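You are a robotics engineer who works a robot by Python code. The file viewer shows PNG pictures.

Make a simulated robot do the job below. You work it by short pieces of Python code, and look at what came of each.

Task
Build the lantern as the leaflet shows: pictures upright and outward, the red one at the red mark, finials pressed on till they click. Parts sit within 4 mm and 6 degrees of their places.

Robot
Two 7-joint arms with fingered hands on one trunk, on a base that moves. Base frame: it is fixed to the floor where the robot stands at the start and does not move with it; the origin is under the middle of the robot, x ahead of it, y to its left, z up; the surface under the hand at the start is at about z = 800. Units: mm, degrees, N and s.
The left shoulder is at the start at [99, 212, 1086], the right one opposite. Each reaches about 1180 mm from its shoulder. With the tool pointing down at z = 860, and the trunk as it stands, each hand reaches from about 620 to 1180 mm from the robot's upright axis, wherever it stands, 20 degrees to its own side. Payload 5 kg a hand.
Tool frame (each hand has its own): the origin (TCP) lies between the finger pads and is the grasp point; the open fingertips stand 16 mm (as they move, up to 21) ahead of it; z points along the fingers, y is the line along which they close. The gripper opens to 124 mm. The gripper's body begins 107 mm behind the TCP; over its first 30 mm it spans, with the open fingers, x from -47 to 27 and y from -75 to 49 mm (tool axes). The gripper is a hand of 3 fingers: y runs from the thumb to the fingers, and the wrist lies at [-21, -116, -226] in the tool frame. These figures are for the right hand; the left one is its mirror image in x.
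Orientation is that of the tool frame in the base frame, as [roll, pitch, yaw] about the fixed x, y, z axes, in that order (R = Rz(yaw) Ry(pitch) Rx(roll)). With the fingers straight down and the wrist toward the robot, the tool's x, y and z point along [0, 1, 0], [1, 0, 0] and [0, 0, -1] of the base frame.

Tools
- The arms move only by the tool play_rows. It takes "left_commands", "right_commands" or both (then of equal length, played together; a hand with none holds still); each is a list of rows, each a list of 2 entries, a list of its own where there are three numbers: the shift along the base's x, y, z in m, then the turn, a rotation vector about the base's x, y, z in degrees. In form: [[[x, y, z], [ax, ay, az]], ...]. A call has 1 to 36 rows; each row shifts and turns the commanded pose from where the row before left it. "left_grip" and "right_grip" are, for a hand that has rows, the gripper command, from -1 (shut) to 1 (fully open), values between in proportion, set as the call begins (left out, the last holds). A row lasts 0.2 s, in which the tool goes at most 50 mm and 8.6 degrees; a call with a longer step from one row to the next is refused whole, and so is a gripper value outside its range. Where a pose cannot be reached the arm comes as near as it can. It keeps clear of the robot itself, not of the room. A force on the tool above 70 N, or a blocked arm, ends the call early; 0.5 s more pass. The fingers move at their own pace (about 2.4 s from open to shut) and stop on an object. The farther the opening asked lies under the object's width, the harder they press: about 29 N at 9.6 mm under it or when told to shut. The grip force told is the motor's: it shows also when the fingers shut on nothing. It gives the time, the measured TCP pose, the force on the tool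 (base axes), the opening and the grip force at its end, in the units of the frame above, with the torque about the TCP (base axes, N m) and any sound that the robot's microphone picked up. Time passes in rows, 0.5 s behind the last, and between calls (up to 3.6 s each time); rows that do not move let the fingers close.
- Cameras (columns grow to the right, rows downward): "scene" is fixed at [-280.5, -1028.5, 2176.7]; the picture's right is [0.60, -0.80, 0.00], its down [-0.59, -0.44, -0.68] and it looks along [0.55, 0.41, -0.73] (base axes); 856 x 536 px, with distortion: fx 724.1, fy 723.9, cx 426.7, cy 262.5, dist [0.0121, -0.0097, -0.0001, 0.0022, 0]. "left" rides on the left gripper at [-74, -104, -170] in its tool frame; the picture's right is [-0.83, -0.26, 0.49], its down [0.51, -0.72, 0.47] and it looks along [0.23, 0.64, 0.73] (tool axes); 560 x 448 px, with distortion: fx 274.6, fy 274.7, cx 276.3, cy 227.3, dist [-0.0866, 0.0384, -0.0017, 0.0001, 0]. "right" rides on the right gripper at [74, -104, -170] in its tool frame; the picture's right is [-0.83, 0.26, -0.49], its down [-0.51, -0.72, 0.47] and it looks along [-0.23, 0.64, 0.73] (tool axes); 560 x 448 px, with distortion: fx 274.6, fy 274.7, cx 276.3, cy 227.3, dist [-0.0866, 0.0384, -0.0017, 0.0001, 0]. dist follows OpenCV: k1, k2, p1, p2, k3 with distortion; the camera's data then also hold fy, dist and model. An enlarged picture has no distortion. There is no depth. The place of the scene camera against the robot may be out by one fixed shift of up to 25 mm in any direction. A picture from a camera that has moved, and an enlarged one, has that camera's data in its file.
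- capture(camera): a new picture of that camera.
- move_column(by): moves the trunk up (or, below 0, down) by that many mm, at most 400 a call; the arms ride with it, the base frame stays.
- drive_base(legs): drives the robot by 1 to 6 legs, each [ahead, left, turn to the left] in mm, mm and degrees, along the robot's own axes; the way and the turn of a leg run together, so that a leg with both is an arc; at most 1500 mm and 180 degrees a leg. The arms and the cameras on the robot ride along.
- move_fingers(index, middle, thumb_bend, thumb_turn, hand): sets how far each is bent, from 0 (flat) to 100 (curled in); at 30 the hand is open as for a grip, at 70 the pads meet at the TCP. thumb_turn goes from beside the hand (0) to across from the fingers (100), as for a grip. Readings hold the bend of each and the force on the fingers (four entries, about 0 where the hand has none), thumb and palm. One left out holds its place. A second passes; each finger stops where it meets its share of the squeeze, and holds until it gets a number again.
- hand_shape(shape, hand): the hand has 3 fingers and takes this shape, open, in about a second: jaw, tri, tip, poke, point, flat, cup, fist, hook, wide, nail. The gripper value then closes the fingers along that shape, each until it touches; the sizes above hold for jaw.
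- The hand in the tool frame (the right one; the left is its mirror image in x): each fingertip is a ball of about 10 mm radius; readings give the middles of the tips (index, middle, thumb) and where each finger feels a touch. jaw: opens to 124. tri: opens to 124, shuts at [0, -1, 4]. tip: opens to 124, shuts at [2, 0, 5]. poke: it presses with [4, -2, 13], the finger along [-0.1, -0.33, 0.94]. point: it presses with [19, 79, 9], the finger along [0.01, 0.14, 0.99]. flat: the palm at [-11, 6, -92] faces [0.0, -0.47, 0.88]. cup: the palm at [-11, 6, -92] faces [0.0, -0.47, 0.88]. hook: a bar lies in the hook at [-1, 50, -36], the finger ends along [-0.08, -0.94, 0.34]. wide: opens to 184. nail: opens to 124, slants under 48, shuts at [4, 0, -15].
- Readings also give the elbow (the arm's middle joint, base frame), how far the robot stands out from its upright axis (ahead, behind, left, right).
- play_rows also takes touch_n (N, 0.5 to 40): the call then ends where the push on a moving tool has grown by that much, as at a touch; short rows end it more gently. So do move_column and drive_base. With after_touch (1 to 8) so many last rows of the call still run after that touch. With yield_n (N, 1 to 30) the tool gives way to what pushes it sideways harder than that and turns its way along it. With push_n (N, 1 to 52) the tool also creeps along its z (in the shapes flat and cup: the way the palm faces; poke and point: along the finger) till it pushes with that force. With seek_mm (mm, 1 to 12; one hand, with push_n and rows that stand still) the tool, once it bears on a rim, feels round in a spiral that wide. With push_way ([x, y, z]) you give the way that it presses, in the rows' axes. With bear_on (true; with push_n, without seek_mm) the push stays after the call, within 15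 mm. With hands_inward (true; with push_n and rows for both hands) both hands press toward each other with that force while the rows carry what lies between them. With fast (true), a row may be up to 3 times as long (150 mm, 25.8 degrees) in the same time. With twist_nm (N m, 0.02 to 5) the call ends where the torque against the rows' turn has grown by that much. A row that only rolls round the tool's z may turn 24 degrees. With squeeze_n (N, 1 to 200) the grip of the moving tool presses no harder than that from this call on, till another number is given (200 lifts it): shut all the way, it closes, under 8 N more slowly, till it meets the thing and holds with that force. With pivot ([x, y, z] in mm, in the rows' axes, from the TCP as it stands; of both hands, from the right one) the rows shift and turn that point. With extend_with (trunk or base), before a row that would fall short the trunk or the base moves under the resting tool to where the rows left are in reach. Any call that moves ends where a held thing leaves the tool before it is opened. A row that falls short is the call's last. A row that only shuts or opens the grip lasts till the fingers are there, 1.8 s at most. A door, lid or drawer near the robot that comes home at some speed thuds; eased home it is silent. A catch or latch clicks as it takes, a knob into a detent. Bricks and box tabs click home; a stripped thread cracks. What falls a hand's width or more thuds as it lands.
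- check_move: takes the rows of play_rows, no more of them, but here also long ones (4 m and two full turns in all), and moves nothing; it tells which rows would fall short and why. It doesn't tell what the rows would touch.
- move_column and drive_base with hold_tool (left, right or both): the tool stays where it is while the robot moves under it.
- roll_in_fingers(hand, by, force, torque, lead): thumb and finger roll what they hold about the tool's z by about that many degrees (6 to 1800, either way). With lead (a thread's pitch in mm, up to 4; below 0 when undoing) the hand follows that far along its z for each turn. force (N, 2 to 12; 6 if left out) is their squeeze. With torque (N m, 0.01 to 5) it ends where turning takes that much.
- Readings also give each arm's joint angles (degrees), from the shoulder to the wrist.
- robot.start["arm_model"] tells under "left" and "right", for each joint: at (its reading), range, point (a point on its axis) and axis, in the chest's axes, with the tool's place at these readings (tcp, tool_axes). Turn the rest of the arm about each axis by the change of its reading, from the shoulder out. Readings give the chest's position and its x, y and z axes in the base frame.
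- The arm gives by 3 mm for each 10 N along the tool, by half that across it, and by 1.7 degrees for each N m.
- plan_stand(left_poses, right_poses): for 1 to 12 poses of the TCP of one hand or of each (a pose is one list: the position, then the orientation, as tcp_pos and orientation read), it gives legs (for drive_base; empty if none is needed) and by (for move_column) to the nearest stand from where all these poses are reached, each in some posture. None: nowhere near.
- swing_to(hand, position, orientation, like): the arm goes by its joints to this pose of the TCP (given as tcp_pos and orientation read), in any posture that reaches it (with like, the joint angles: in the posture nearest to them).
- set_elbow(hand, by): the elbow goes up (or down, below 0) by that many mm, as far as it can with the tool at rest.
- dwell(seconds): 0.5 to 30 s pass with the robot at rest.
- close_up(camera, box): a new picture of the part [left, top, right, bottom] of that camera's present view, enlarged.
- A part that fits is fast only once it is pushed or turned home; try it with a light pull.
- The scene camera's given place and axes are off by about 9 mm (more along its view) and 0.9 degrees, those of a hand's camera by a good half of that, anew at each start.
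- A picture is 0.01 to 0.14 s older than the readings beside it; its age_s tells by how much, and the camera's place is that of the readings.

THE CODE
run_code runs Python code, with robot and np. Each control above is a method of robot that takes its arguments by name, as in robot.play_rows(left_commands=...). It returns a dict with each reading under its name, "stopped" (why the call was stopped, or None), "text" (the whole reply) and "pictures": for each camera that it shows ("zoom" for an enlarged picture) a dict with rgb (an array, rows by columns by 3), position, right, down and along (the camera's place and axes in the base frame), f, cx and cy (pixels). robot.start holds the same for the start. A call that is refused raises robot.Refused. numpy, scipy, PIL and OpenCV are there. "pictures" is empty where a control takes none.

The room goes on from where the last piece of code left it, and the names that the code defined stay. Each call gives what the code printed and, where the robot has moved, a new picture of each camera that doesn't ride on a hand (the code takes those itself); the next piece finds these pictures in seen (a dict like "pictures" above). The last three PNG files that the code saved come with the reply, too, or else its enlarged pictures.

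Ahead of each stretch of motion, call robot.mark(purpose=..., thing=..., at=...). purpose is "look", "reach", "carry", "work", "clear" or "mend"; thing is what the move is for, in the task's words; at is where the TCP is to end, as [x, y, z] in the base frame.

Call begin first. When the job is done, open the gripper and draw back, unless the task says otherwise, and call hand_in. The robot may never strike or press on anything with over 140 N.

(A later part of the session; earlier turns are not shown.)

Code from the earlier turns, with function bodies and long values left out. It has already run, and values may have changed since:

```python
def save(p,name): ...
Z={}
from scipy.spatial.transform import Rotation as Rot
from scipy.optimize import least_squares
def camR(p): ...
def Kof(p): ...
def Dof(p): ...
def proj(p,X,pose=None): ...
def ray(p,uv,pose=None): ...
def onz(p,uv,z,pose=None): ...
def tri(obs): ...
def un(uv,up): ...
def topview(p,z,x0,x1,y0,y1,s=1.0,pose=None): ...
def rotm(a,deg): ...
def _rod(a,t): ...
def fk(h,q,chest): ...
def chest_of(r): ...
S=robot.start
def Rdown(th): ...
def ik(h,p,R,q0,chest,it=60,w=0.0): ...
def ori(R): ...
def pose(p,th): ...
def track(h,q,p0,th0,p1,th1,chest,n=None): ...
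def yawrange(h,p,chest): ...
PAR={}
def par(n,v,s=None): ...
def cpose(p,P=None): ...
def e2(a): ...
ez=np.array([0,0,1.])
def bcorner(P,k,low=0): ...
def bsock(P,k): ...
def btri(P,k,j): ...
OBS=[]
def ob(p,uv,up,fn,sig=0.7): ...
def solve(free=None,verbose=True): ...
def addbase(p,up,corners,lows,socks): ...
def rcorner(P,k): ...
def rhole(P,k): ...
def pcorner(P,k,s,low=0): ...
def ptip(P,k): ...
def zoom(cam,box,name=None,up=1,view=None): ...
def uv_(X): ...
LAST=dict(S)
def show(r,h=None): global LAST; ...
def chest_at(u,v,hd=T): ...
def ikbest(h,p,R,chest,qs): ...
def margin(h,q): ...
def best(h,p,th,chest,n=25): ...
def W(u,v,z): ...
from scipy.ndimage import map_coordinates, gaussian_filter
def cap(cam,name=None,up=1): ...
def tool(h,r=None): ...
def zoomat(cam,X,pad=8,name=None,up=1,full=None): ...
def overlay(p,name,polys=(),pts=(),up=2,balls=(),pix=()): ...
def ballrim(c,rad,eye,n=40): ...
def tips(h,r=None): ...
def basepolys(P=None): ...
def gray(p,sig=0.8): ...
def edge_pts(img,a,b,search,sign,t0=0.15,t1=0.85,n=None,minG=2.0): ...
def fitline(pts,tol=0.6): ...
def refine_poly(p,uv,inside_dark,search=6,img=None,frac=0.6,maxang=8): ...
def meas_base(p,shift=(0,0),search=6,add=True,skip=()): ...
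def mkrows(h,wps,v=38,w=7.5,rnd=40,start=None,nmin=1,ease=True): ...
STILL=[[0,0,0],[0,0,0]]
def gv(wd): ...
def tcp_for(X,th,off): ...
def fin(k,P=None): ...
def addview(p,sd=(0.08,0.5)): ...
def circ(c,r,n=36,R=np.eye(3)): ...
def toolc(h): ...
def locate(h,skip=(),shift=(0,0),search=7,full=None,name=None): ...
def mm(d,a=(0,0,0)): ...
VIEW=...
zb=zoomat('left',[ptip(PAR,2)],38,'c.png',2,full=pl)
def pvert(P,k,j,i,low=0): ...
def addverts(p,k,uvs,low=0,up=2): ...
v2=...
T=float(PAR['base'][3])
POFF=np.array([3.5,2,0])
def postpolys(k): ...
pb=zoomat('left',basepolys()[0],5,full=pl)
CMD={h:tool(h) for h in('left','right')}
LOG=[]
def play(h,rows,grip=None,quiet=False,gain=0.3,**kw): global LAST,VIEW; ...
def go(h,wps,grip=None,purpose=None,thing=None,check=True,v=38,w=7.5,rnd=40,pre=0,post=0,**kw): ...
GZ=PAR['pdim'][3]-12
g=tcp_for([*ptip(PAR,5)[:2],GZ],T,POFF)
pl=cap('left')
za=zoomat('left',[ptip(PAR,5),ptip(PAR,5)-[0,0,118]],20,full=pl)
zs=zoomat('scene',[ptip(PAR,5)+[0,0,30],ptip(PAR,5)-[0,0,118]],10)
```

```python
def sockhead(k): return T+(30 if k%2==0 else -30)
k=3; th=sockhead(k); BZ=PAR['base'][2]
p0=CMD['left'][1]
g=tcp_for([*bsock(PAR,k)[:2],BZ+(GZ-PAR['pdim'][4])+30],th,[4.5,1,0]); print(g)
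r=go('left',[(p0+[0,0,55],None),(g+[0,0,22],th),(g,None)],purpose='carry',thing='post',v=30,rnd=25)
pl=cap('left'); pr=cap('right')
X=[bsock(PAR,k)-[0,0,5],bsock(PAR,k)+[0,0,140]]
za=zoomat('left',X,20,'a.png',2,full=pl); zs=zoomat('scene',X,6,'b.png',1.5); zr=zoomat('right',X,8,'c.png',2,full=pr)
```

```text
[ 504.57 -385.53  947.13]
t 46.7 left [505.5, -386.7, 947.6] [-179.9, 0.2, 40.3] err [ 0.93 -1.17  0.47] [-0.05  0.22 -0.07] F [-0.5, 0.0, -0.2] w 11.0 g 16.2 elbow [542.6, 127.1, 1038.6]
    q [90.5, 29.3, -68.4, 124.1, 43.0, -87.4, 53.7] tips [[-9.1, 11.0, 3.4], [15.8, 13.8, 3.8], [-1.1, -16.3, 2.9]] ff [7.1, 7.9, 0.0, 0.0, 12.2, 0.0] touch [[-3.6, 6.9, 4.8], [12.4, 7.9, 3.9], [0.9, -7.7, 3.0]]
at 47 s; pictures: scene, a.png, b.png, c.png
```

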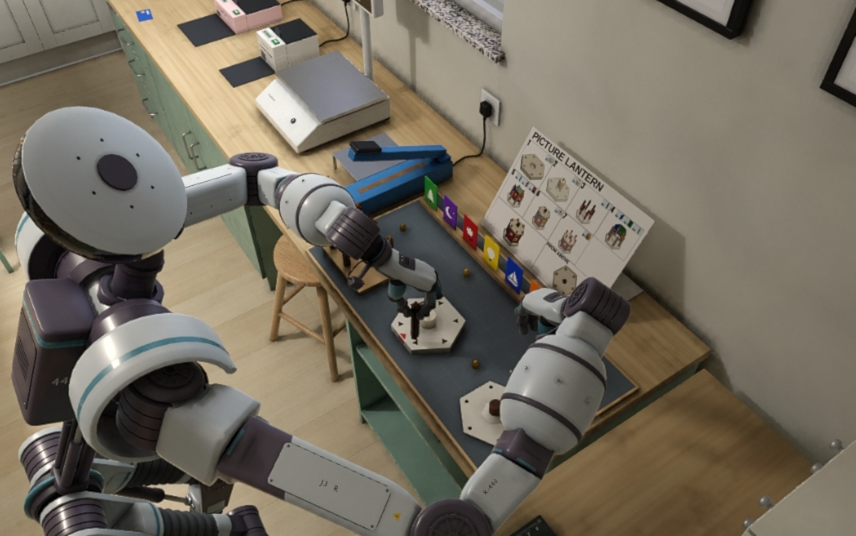

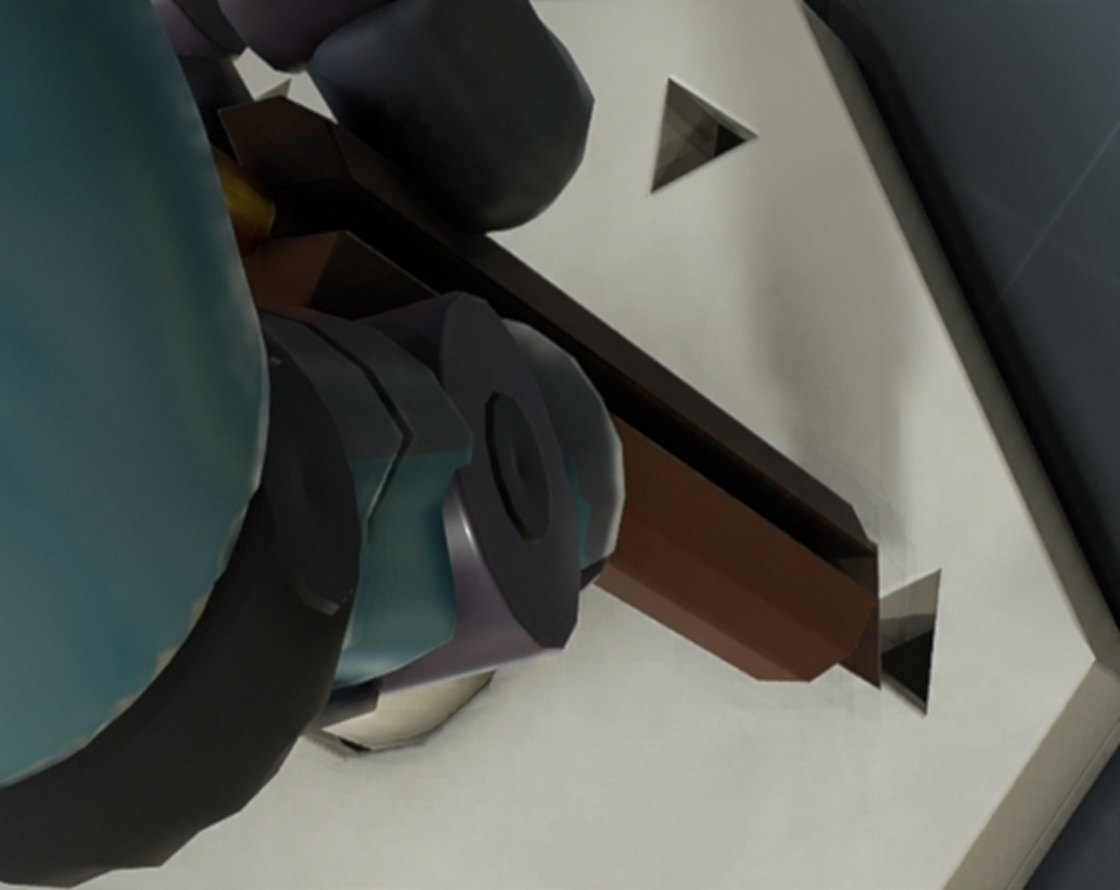

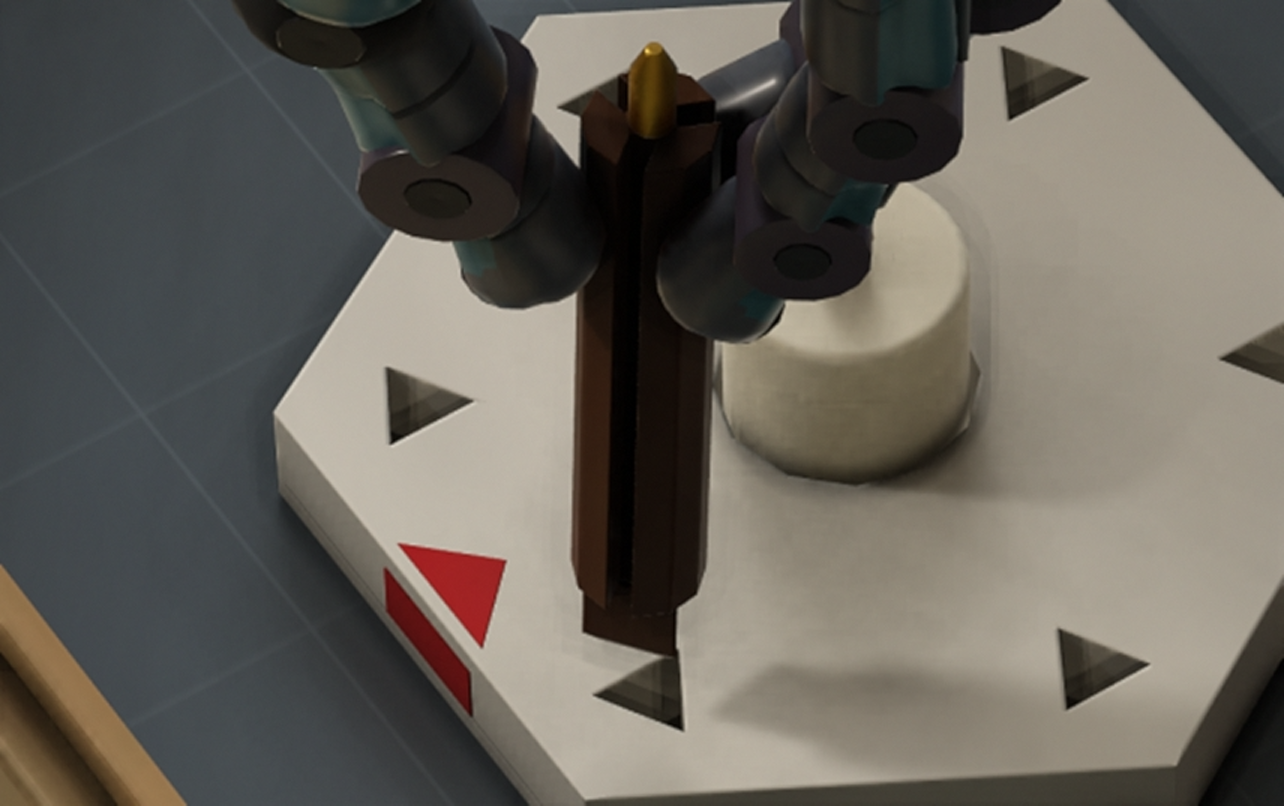

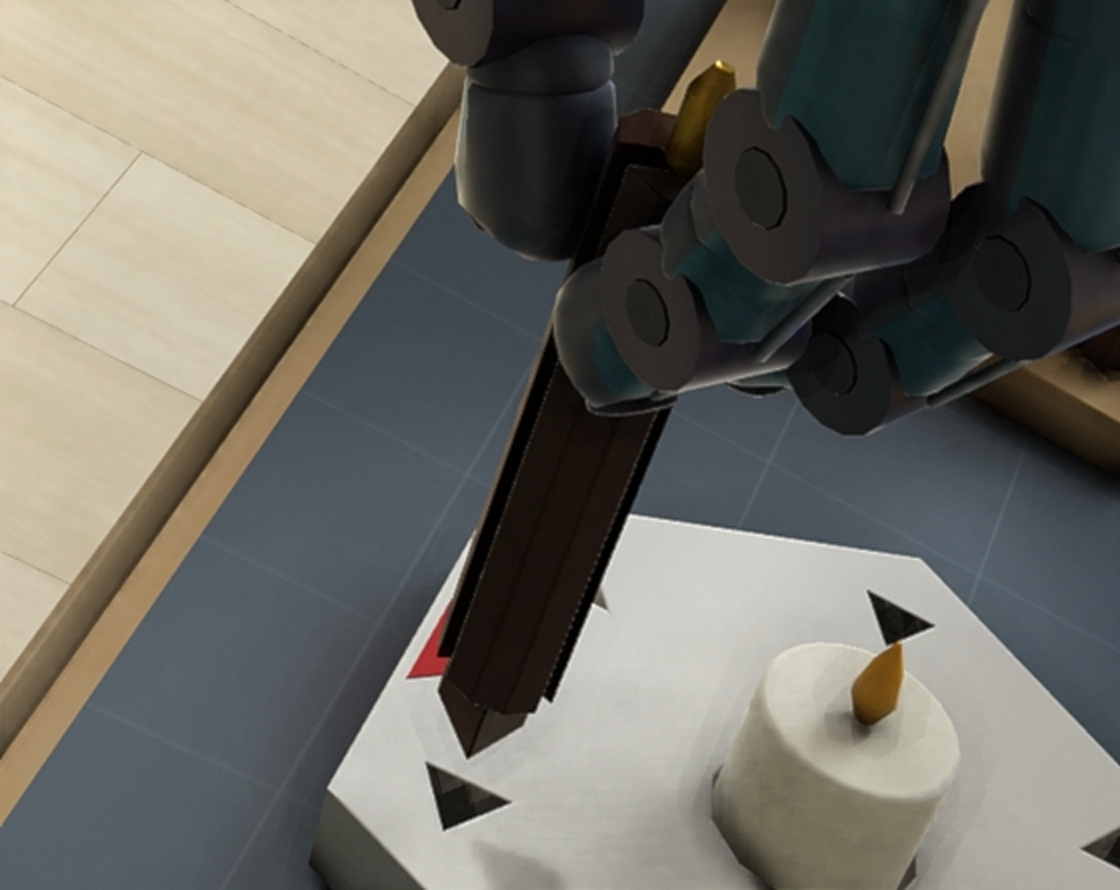

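```python
from scipy.spatial import ConvexHull
PD=dict(pegR=8.0,pegL=12.0,body=101.0,r=9.9,a1=15.0,a2=47.6)
def post_pieces(D=None):
    D=D or PD; P=[]
    P.append(np.array([D['pegR']*e2(120*j)+ez*z for j in range(3) for z in(0,D['pegL']+1)]))
    for j in range(3):
        o=[D['r']*e2(120*j+a) for a in(-D['a2'],-D['a1'],D['a1'],D['a2'])]+[np.zeros(3)]
        P.append(np.array([x+ez*z for x in o for z in(D['pegL'],D['pegL']+D['body'])]))
    return P
def sil_samples(p,pieces,R,t,step=3.0,cp=None):
    cp=cp or cpose(p); UV=[proj(p,X@R.T+t,cp) for X in pieces]; H=[ConvexHull(u) for u in UV]; out=[]
    for i,(uv,h) in enumerate(zip(UV,H)):
        vs=h.vertices
        for a,b in zip(vs,np.roll(vs,-1)):
            L=np.linalg.norm(uv[b]-uv[a])
            if L<3: continue
            d=(uv[b]-uv[a])/L; n=np.array([d[1],-d[0]]); N=int(np.clip((L-4)/step,1,30))
            for s in ((2+(L-4)*(np.arange(N)+.5)/N)/L if L>5 else [0.5]):
                c=uv[a]+(uv[b]-uv[a])*s; q=c+n*1.0
                if any((H[j].equations[:,:2]@q+H[j].equations[:,2]).max()<0 for j in range(len(H)) if j!=i): continue
                out.append((i,a,b,s,n))
    return out
def find_edge(img,c,n,search,sign=1,minG=1.5):
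    s=np.arange(-search-2,search+2.01,0.25); xy=c+s[:,None]*n
    if xy.min()<1 or xy[:,0].max()>img.shape[1]-2 or xy[:,1].max()>img.shape[0]-2: return None
    v=map_coordinates(img,xy[:,::-1].T,order=1); g=np.gradient(gaussian_filter(v,2),0.25); g=np.abs(g) if sign==0 else g*sign
    i=int(np.argmax(g[8:-8]))+8
    if g[i]<minG or i==8 or i==len(s)-9: return None
    lo=max(i-6,0);hi=i+7; w=np.clip(g[lo:hi]-0.5*g[i],0,None)
    return c+n*(w@s[lo:hi])/w.sum(), g[i]
def fit_sil(views,piecefn,R,t,keep=None,dims=(),D=None,searches=(14,8,4,2.5,2),imgfn=gray,sign=1,prior=(10,10),extra=None,minG=2.5,verbose=True):
    D=dict(D or PD); R00,t00=R.copy(),t.copy()
    for sr in searches:
        pcs=piecefn(D); data=[]
        for p in views:
            cp=cpose(p); img=imgfn(p); rec=[]
            for i,a,b,s,n in sil_samples(p,pcs,R,t,cp=cp):
                X=pcs[i][a]*(1-s)+pcs[i][b]*s
                if keep and not keep(X,p): continue
                e=find_edge(img,proj(p,R@X+t,cp),n,sr,sign,minG)
                if e: rec.append((i,a,b,s,n,e[0]))
            if rec: data.append((p,cp,rec,np.array([r[4] for r in rec]),np.array([r[5] for r in rec])))
        def unp(x):
            DD=dict(D)
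            for j,k in enumerate(dims): DD[k]=D[k]+x[6+j]
            return Rot.from_rotvec(np.radians(x[:3])).as_matrix()@R,t+x[3:6],DD
        def f(x):
            R1,t1,DD=unp(x); pc=piecefn(DD); res=[]
            for p,cp,rec,N,E in data:
                X=np.array([pc[i][a]*(1-s)+pc[i][b]*s for i,a,b,s,n,e in rec])
                res.append(((proj(p,X@R1.T+t1,cp)-E)*N).sum(1))
            res.append(np.degrees(Rot.from_matrix(R1@R00.T).as_rotvec())/prior[0]); res.append((t1-t00)/prior[1]); res.append(x[6:]/5)
            if extra: res.append(extra(R1,t1))
            return np.concatenate(res)
        s=least_squares(f,np.zeros(6+len(dims)),loss='cauchy',f_scale=max(0.5,sr/4),max_nfev=30)
        R,t,D=unp(s.x)
    i=0; info=[]
    for p,cp,rec,N,E in data:
        r=s.fun[i:i+len(rec)]; i+=len(rec); m=np.abs(r)<1; info.append((p['cam'],len(rec),int(m.sum()),round(float(r[m].std()),2) if m.any() else None)); p['_e']=E[m]
    if verbose: print('fit',info,{k:round(D[k],2) for k in dims})
    return R,t,D
def hullpolys(p,pieces,R,t):
    out=[]
    for X in pieces:
        Xw=X@R.T+t; out.append(Xw[ConvexHull(proj(p,Xw,cpose(p))).vertices])
    return out
def showfit(views,pieces,R,t,name='a.png',h=600,extra=()):
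    ims=[overlay(p,None,hullpolys(p,pieces,R,t)+list(extra),up=h/p['rgb'].shape[0]) for p in views]
    out=[]
    for im in ims:
        w=im.shape[1]; c=min(w,640); out.append(im[:h-1,(w-c)//2:(w-c)//2+c])
    save(np.hstack(out),name)
def rep(R,t,k):
    z=R[:,2]; yaw=np.degrees(np.arctan2(R[1,0],R[0,0])); dy=(yaw-(PAR['base'][3]+210+60*k)+60)%120-60
    d=t-bsock(PAR,k); print('tip-socket',d,'tilt',np.degrees(z[:2]),'yaw err',round(dy,1)); return d,dy
pb=locate('left',full=pl,skip=(0,1,3,5))
Rt,tt=toolc('left'); t0=tt+Rt@[4.5,-1,GZ-PAR['pdim'][4]+12]; R0=rotm(ez,th+60)
X=[t0-[0,0,18],t0+[0,0,65]]
vs=[zoomat('left',X,20,full=pl),zoomat('scene',X,6),zoomat('right',X,8,full=pr)]
# first guess from picked peg corners
c1=tri([(zs,un((583,631),1.5),cpose(zs)),(za,un((882,688),2),cpose(za))]); c2=tri([(zs,un((677,657),1.5),cpose(zs)),(za,un((878,544),2),cpose(za)),(zr,un((469,757),2),cpose(zr))]); print(c1,c2,t0,np.linalg.norm(c1[0]-c2[0]))
Rp,tp_,D=fit_sil(vs,post_pieces,R0,t0,keep=lambda X,p:X[2]<60,dims=('pegR','pegL','r'),searches=(20,14,8,4,2.5,2))
rep(Rp,tp_,k); showfit(vs,post_pieces(D),Rp,tp_)
```

```text
left13 n 10 mean err px [-0.76 -5.07] sd [0.48 1.26]
rms 0.759138839568014 26
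v_left13 [ 0.09  0.05  0.08 -0.95  0.98  0.61] +- [0.07 0.07 0.04 0.35 0.42 0.29]
(array([ 501.38, -376.46,  845.31]), [0.1281878716934641, 0.12818787169337584]) (array([ 506.81, -390.07,  844.23]), [0.18454828297498224, 0.4642742584348582, 0.6388203843063709]) [ 506.76 -381.55  847.08] 14.701700348577356
fit [('left', 103, 94, 0.37), ('scene', 109, 104, 0.31), ('right', 3, 3, 0.61)] {'pegR': np.float64(8.42), 'pegL': np.float64(14.27), 'r': np.float64(9.99)}
tip-socket [-0.73  1.56 16.16] tilt [ 1.6  -1.27] yaw err 8.7
at 47 s; pictures: a.png
```

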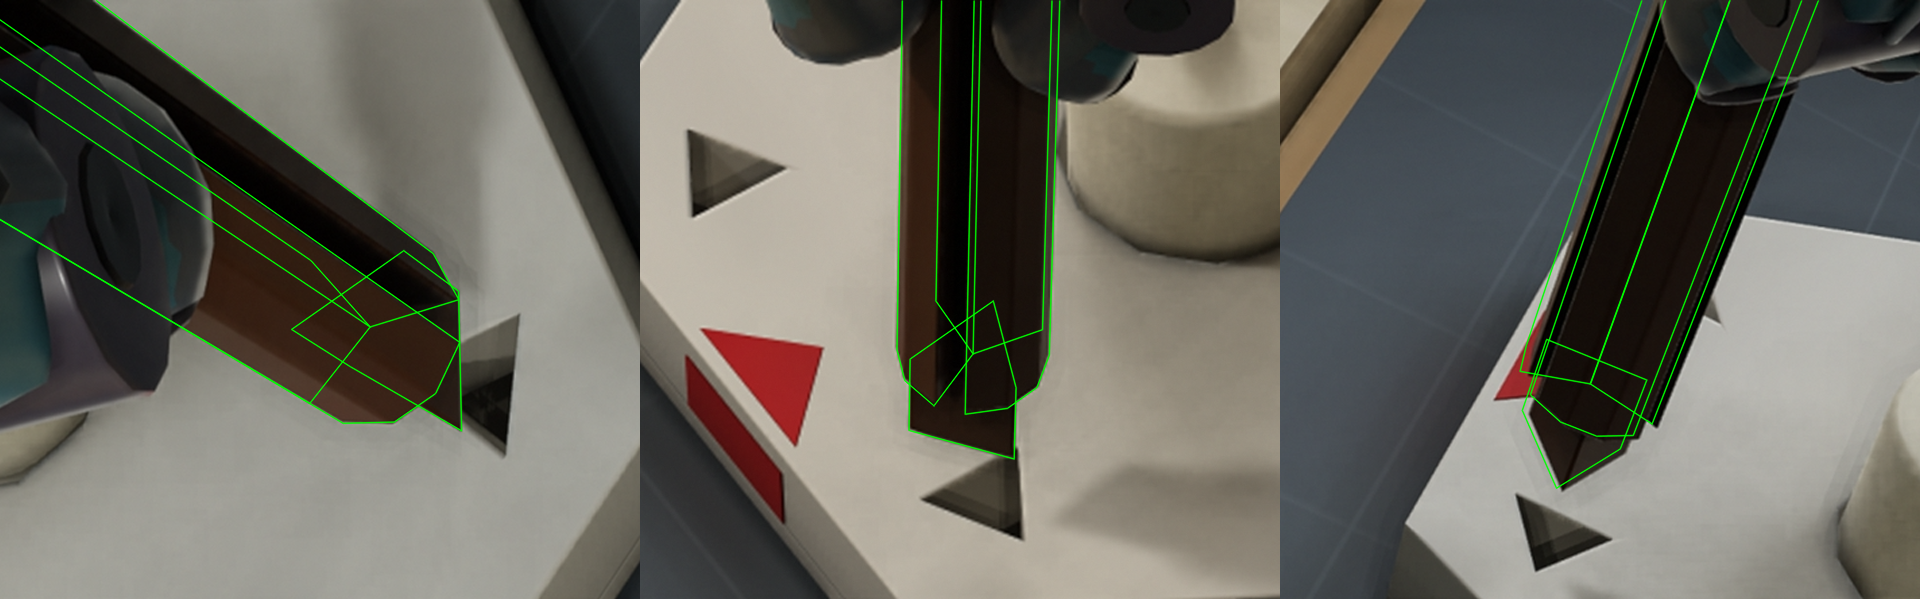

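```python
def locate(h,skip=(),shift=(0,0),search=7,full=None,name=None,verbose=True):
    pb=zoomat(h,basepolys()[0],5,full=full); n0=len(OBS); addview(pb); keep=OBS[:]
    for sr in (search,3):
        OBS[:]=[]
        f=meas_base(pb,shift=shift,skip=skip,search=sr); shift=(0,0)
        if OBS: s=solve(free=['v_'+pb['view']],verbose=False)
    cp=cpose(pb); good=[o for o in OBS if np.linalg.norm(proj(pb,o[2](PAR),cp)-o[1])<1.2]
    OBS[:]=good
    if good: s=solve(free=['v_'+pb['view']],verbose=False)
    if verbose: print('  located',pb['view'],len(good),PAR['v_'+pb['view']],'rms',round(float(np.sqrt(np.mean(s.fun**2))),2))
    OBS[:]=keep+good
    if name: overlay(pb,name,basepolys(),pix=[o[1] for o in good])
    return pb
import io,contextlib
_mb=meas_base
def meas_base(*a,**k):
    with contextlib.redirect_stdout(io.StringIO()): return _mb(*a,**k)
pb=locate('right',full=pr,shift=(3,2)); print(PAR['v_right9'])
_mb(zoomat('scene',basepolys()[0],5),add=False)
Rp,tp_,D=fit_sil(vs,post_pieces,Rp,tp_,keep=lambda X,p:X[2]<60,dims=('pegR','pegL','r'),searches=(8,4,2.5,2))
rep(Rp,tp_,k); showfit(vs,post_pieces(D),Rp,tp_)
zz=zoomat('left',[bsock(PAR,4)],14,'b.png',2,full=pl)
```

```text
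located right13 21 [-0.03  0.05  0.04 -0.23  0.25  0.7 ] rms 0.52
[-0.03  0.06  0.04 -0.2   0.18  0.66]
scene13 n 22 mean err px [ 0.19 -0.07] sd [0.91 0.52]
fit [('left', 104, 94, 0.42), ('scene', 109, 107, 0.36), ('right', 72, 49, 0.56)] {'pegR': np.float64(8.42), 'pegL': np.float64(14.36), 'r': np.float64(10.0)}
tip-socket [-0.69  1.55 16.14] tilt [ 1.59 -1.26] yaw err 8.4
at 47 s; pictures: a.png, b.png
```

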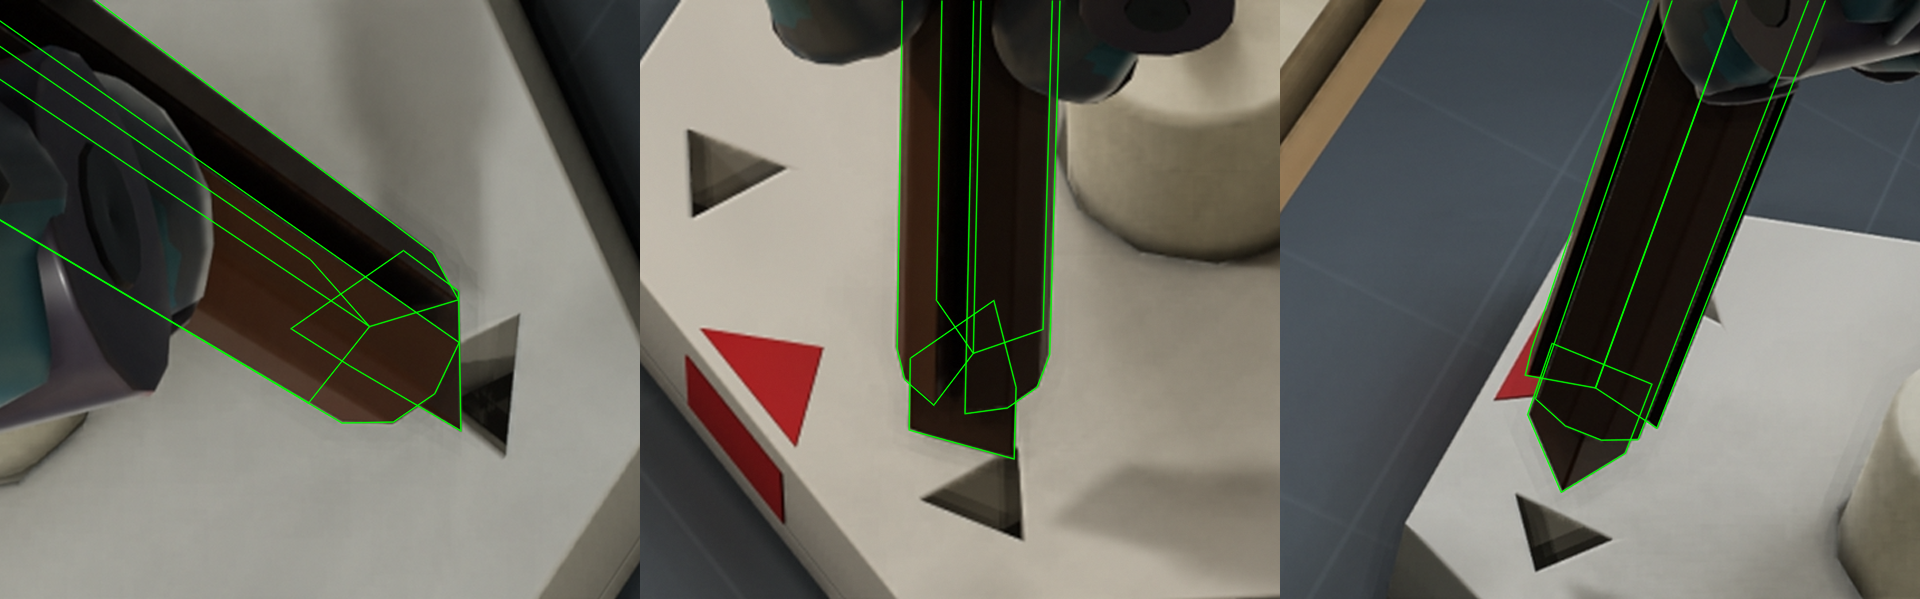

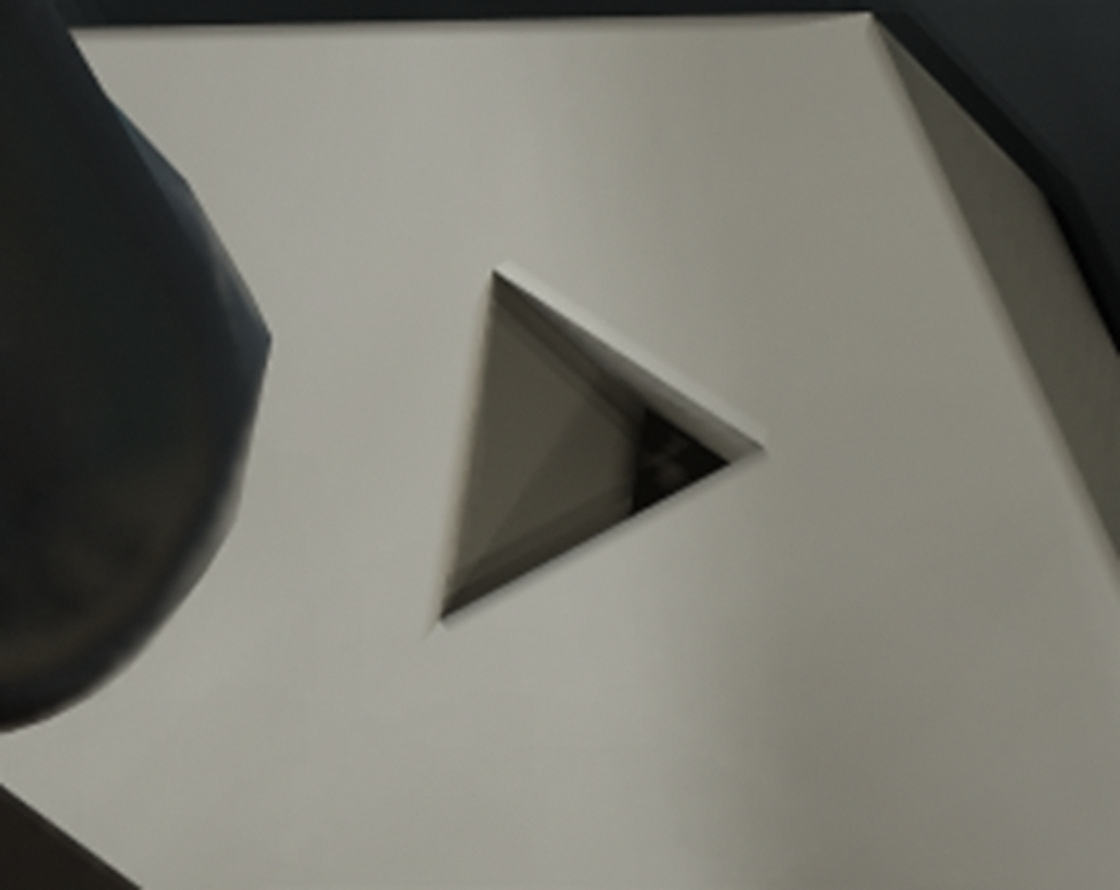

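```python
PD.update(pegR=8.42,pegL=14.3,r=10.0,body=100.5)
def align(h,Rp,tp,Rd,td):
    """new TCP pose (in reading terms) that takes the held thing from (Rp,tp) to (Rd,td)"""
    Rc,tc=toolc(h); dR=Rd@Rp.T
    return td+dR@(tc-tp), dR@Rc
def postgoal(Rp,k):
    yaw=np.degrees(np.arctan2(Rp[1,0],Rp[0,0])); dy=(yaw-(PAR['base'][3]+210+60*k)+60)%120-60
    return rotm(ez,yaw-dy)
def inhand(h,R,t): Rc,tc=toolc(h); return Rc.T@R,Rc.T@(t-tc)
def measpost(k,IH,searches=(10,6,3,2),name='a.png',zmax=60,zmin=-1):
    pl=cap('left'); pr=cap('right')
    locate('left',full=pl,search=9,verbose=False)
    par('v_'+pr['view'],PAR['v_right13'],np.array([.04]*3+[.25]*3)); locate('right',full=pr,search=3,verbose=False)
    Rc,tc=toolc('left'); R0=Rc@IH[0]; t0=Rc@IH[1]+tc
    X=[t0-[0,0,12],t0+[0,0,65]]
    vs=[zoomat('left',X,20,full=pl),zoomat('scene',X,6),zoomat('right',X,8,full=pr)]
    Rp,tp,_=fit_sil(vs,post_pieces,R0,t0,keep=lambda X,p:zmin<X[2]<zmax,searches=searches)
    print('v',PAR['v_'+pl['view']]); rep(Rp,tp,k); showfit(vs,post_pieces(),Rp,tp,name)
    return Rp,tp,inhand('left',Rp,tp)
IH=inhand('left',Rp,tp_); print(IH[1])
g,Rg=align('left',Rp,tp_,postgoal(Rp,k),bsock(PAR,k)+[0,0,2.5])
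r=go('left',[(g,Rg)],purpose='carry',thing='post',v=10,w=4,rnd=8)
Rp,tp_,IH=measpost(k,IH); print(IH[1])
```

```text
[  5.24  -0.01 103.73]
t 47.9 left [502.9, -383.9, 933.2] [178.2, -0.1, 32.3] err [ 0.74 -0.27 -1.13] [-0.07  0.09  0.28] F [0.1, 0.0, 0.0] w 10.9 g 17.7 elbow [532.3, 150.4, 1034.1]
    q [89.0, 31.7, -68.8, 124.6, 43.8, -80.4, 46.0] tips [[-9.1, 11.0, 3.4], [15.8, 13.8, 3.8], [-1.1, -16.3, 2.9]] ff [10.4, 9.8, 0.1, 0.1, 14.8, 0.1] touch [[-2.5, 6.7, 4.8], [12.6, 8.4, 4.4], [1.3, -8.5, 2.7]]
fit [('left', 93, 74, 0.38), ('scene', 105, 97, 0.46), ('right', 59, 38, 0.37)] {}
v [ 0.11  0.06  0.04 -1.04  1.25  0.91]
tip-socket [-0.03  1.93  3.24] tilt [-0.28 -0.4 ] yaw err 0.2
[  6.05  -0.02 102.55]
at 48 s; pictures: scene, a.png
```

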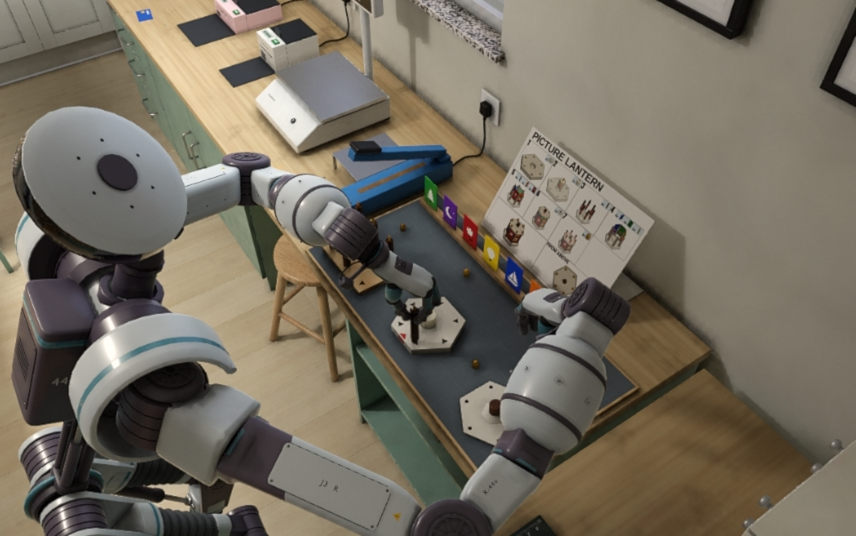

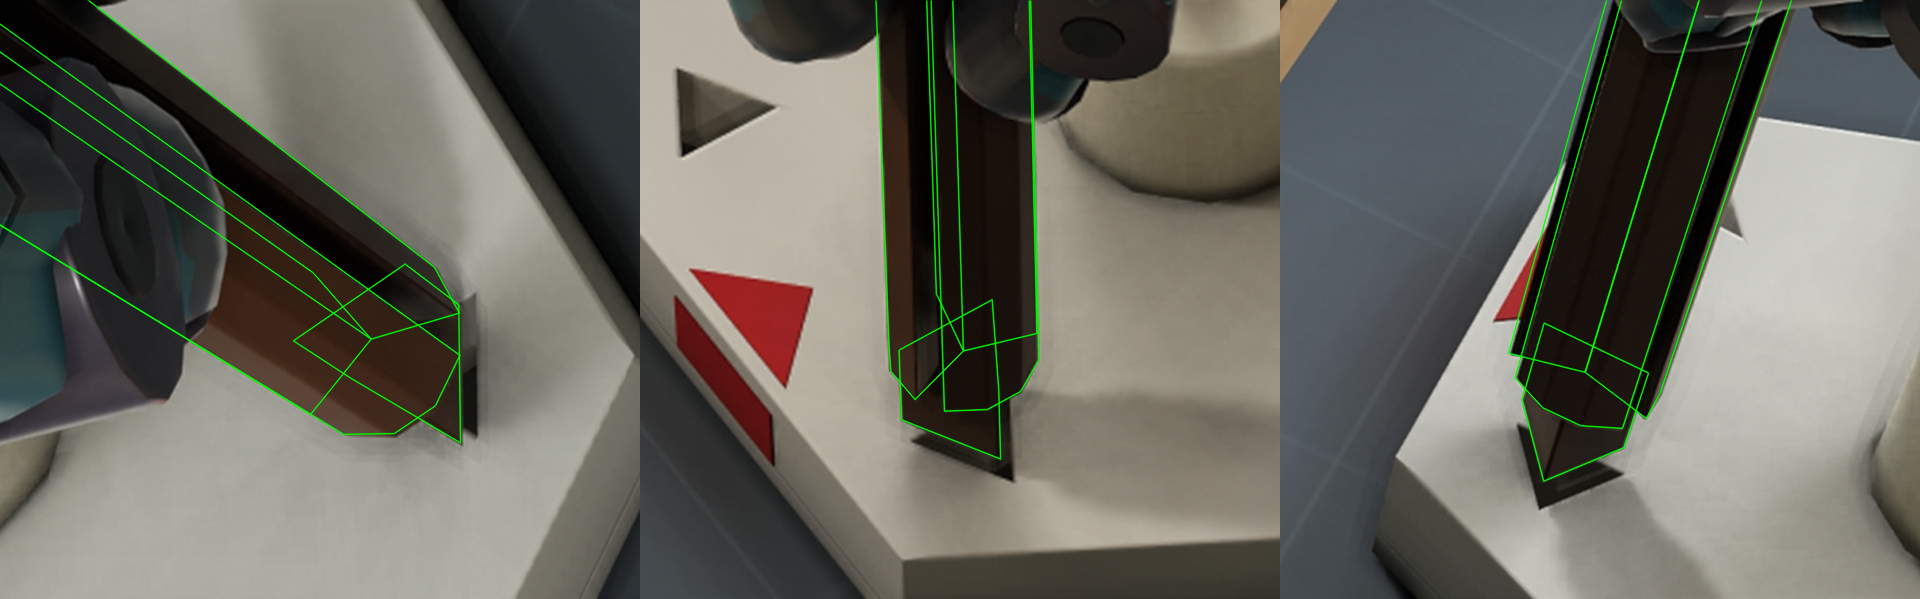

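```python
s=solve(verbose=False)
for n in PAR:
    if n[:2] in('c_','v_') or n in('base','bdim','hold','pdim'): print(n,PAR[n])
Rp,tp_,IH=measpost(k,IH); print(IH[1])
d=tp_-bsock(PAR,k)
robot.mark(purpose='carry',thing='post',at=(tool('left')[1]-d-[0,0,14]).tolist())
r=play('left',[mm([-d[0],-d[1],-0.5]),mm([0,0,-1]),mm([0,0,-1.5]),mm([0,0,-2])]+[mm([0,0,-3])]*5,touch_n=3)
Rp,tp_,IH=measpost(k,IH,zmin=10); print(IH[1])
```

```text
c_scene [ 0.13 -0.47  0.25 -6.8  -9.78 11.37]
c_left [ 0.07 -0.62 -0.09 -5.21 -0.3  -0.35]
c_right [-0.19 -0.38 -0.11 -3.02  0.15  6.77]
base [ 573.29 -371.88  828.54  -19.59]
bdim [87.95 65.93  8.8  19.47]
hold [709.55 -49.54 941.13 -19.68  74.89  85.13]
v_right0 [ 0.    0.   -0.06  0.08 -0.23  0.07]
v_right1 [ 0.03 -0.   -0.03 -0.09  0.18 -0.27]
v_left0 [-0.04 -0.04 -0.03  0.14 -0.11 -0.09]
v_right2 [-0.04 -0.02 -0.03  0.23 -0.55 -0.45]
v_right4 [ 0.04  0.01  0.02  0.13  0.66 -0.51]
v_right5 [-0.12 -0.09  0.03 -0.1  -0.71  0.31]
v_right6 [-0.02  0.01  0.03 -0.29 -0.03 -0.41]
v_right7 [-0.05 -0.05  0.01  0.17 -0.25  0.22]
v_right8 [ 0.07  0.05 -0.06 -0.04  0.07 -0.54]
v_right9 [-0.02  0.06  0.04 -0.28  0.13  0.55]
v_left9 [ 0.05  0.    0.04  0.53  0.29 -0.33]
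pdim [  9.88  15.06  47.61 925.26 824.37]
v_left10 [-0.06 -0.06 -0.07  0.23 -0.52 -0.39]
v_left13 [ 0.04  0.03  0.04 -0.29  0.39  0.14]
v_right13 [-0.02  0.04  0.04 -0.31  0.21  0.6 ]
v_left14 [ 0.05  0.04  0.01 -0.4   0.53  0.48]
v_right14 [-0.03  0.06  0.04 -0.2   0.27  0.77]
fit [('left', 93, 78, 0.45), ('scene', 108, 102, 0.48), ('right', 56, 36, 0.36)] {}
v [ 0.05  0.05  0.01 -0.42  0.54  0.57]
tip-socket [-0.08  1.9   3.34] tilt [-0.26 -0.42] yaw err 0.2
[  5.64  -0.97 101.77]
t 50.5 left [502.1, -387.2, 916.3] [178.2, 0.0, 32.5] err [-0.36 -1.59  2.31] [-0.1   0.15  0.4 ] F [-0.6, 0.2, 1.2] w 10.8 g 20.4 elbow [533.5, 153.9, 1024.6]
    q [87.6, 31.6, -69.5, 124.0, 42.1, -79.3, 45.8] tips [[-8.4, 10.9, 3.4], [15.8, 13.8, 3.8], [0.3, -16.4, 3.3]] ff [11.7, 12.1, 0.0, 0.1, 16.6, 0.0] touch [[-2.7, 7.3, 3.9], [11.7, 9.0, 3.9], [1.2, -8.5, 3.1]]
    STOP stopped in row 9 (left hand): the force on the tool changed by as much as was asked; the commanded pose now lies on the row's line, as far along as the tool got {}
fit [('left', 50, 47, 0.27), ('scene', 42, 38, 0.26), ('right', 5, 4, 0.3)] {}
v [ 0.1   0.07  0.07 -0.53  1.21  0.05]
tip-socket [ -0.36  -0.05 -14.46] tilt [ 0.23 -0.3 ] yaw err -0.3
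[  6.55  -0.84 102.04]
at 50 s; pictures: scene, a.png
```

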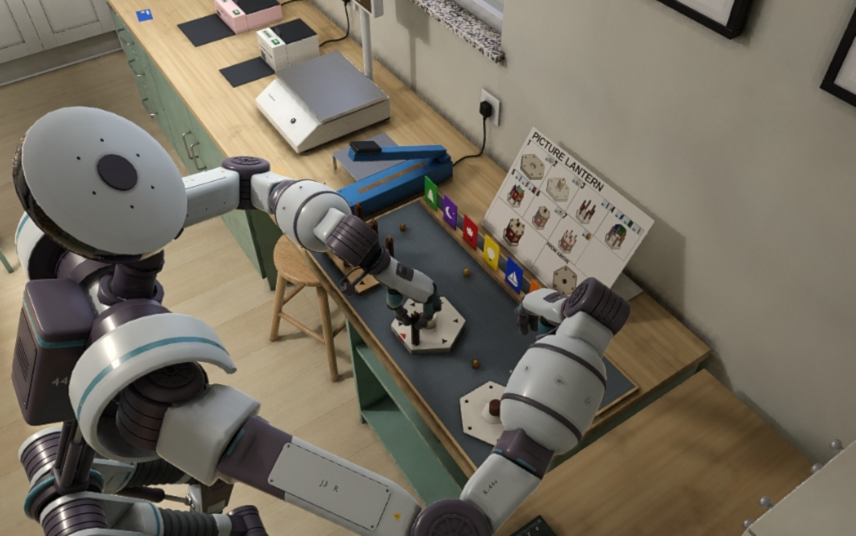

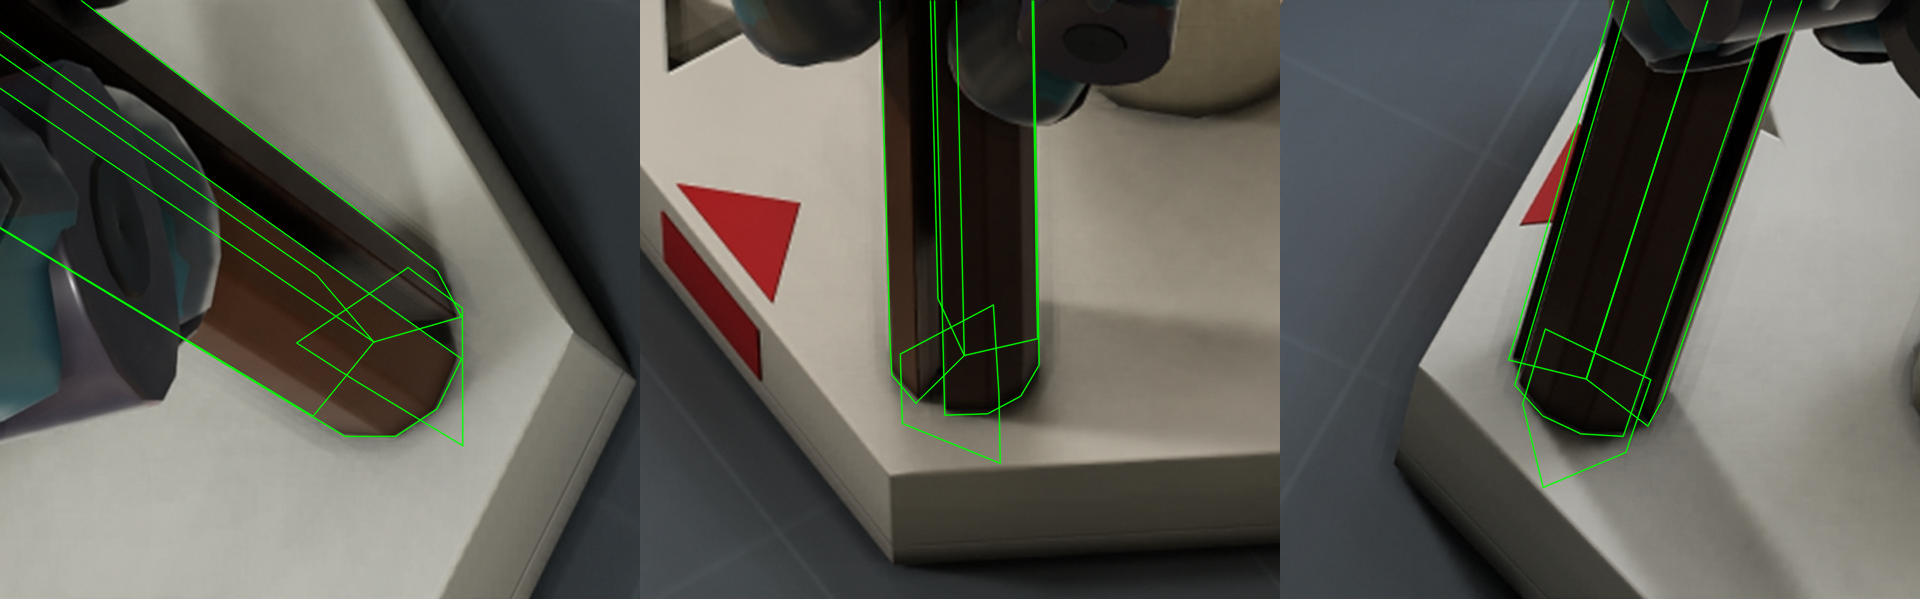

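```python
POFF=np.array([4.4,2.3,0]); GZ=PAR['pdim'][3]-12
def align(h,Rp,tp,Rd,td):
    Rc,tc=toolc(h); Rm,tm=tool(h); dR=Rd@Rp.T
    return td+dR@(tc-tp)-(tc-tm), dR@Rm
def release_and_reach(j):
    p0=CMD['left'][1]; g=tcp_for([*ptip(PAR,j)[:2],GZ],T,POFF)
    robot.mark(purpose='clear',thing='post',at=(p0+[0,0,65]).tolist())
    play('left',[STILL],grip=gv(42),quiet=True)
    go('left',[(p0+[0,0,68],None),(g+[0,0,68],T),(g,None)],purpose='reach',thing='post',rnd=22,v=32)
    za=zoomat('left',[ptip(PAR,j),ptip(PAR,j)-[0,0,118]],20); overlay(za,'a.png',postpolys(j),pts=[ptip(PAR,j)])
    R,t=tool('left'); print('post in tool',R.T@(np.r_[ptip(PAR,j)[:2],t[2]]-t))
release_and_reach(2)
```

```text
t 55.4 left [654.4, -194.1, 914.0] [-179.8, 0.0, 69.8] err [-1.08 -0.16  0.74] [ 0.07  0.19 -0.57] F [0.1, 0.0, 0.0] w 38.4 g 0.1 elbow [490.7, 294.0, 1051.5]
    q [83.2, 49.7, -60.9, 123.4, 38.9, -86.5, 63.3] tips [[-7.9, 29.9, 4.9], [15.3, 30.8, 4.9], [-0.5, -32.3, 3.6]] ff [0.1, 0.0, 0.0, 0.1, 0.1, 0.1] touch None
post in tool [ 4.95  3.22 -0.01]
at 55 s; pictures: scene, a.png
```

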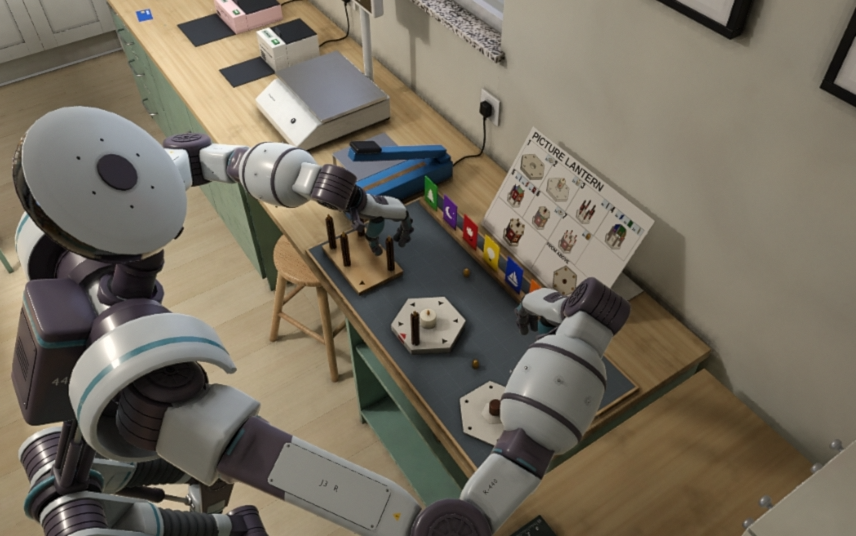

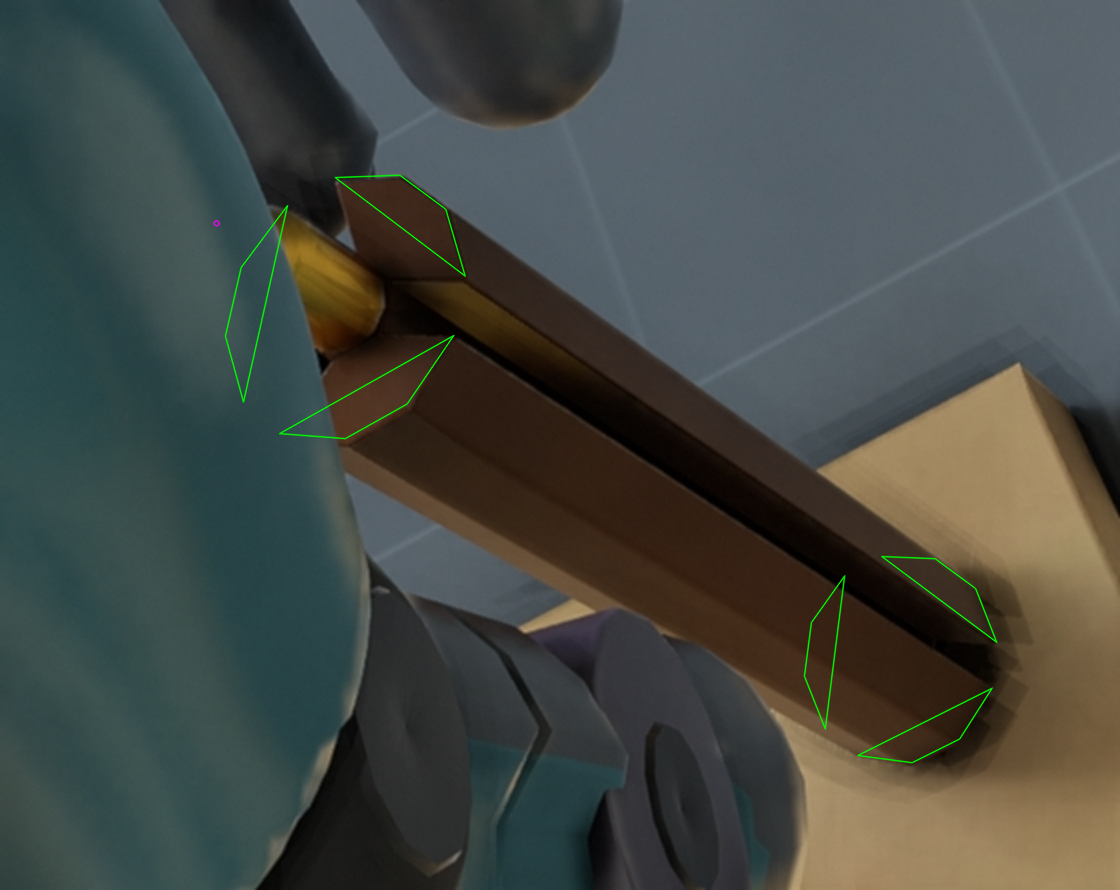

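```python
def grip_and_carry(kk,clear=845,via=None):
    global k,IH,Rp,tp_
    k=kk; th=sockhead(k)
    robot.mark(purpose='reach',thing='post',at=CMD['left'][1].tolist())
    play('left',[STILL],grip=-1,squeeze_n=20)
    p0=CMD['left'][1]
    g=tcp_for([*bsock(PAR,k)[:2],PAR['base'][2]+103+14],th,[5,1,0])
    zc=clear+103
    wps=[(np.r_[p0[:2],max(zc,p0[2]+55)],None)]+([(np.r_[via[:2],zc],(T+th)/2)] if via is not None else [])+[(np.r_[g[:2],max(zc,g[2]+15)],th),(g,None)]
    go('left',wps,purpose='carry',thing='post',v=30,rnd=22)
    IH=(Rdown(0).T@rotm(ez,64),np.array([5,0,103.]))
    Rp,tp_,IH=measpost(k,IH,searches=(26,20,14,8,4,2.5,2)); print(IH[1])
grip_and_carry(4,clear=896)
```

```text
t 57.0 left [654.4, -194.3, 913.8] [-179.9, 0.0, 69.8] err [-0.76 -0.31  0.32] [ 0.01  0.04 -0.4 ] F [0.06, -0.2, 0.11] w 9.3 g 13.5 elbow [492.2, 296.5, 1052.4]
    q [83.2, 49.8, -60.9, 123.4, 38.8, -86.4, 63.3] tips [[-8.8, 11.6, 4.5], [16.1, 14.6, 4.9], [0.1, -15.0, 3.7]] ff [8.4, 7.0, 0.1, 0.0, 12.6, 0.0] touch [[-3.6, 7.7, 3.8], [12.1, 8.6, 5.2], [1.0, -7.0, 2.9]]
t 60.5 left [552.5, -437.3, 945.3] [179.9, -0.3, 100.0] err [ 1.4   1.79 -0.24] [ 0.31 -0.05 -0.37] F [-0.5, -0.4, -0.6] w 10.0 g 14.4 elbow [574.2, -30.1, 1259.6]
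    q [122.5, 12.5, -101.9, 106.6, 60.7, -99.8, 124.0] tips [[-9.0, 12.9, 4.1], [14.8, 15.3, 4.7], [-0.6, -14.5, 3.3]] ff [10.4, 11.4, 0.0, 0.0, 13.4, 0.0] touch [[-3.9, 8.3, 3.1], [11.4, 10.6, 3.6], [0.2, -5.6, 3.0]]
fit [('left', 102, 81, 0.44), ('scene', 101, 96, 0.39), ('right', 66, 61, 0.38)] {}
v [ 0.01  0.    0.03 -0.32 -0.21  0.68]
tip-socket [ 0.42  0.35 14.92] tilt [1.68 0.12] yaw err 9.3
[  3.27  -0.03 102.54]
at 61 s; pictures: scene, a.png
```

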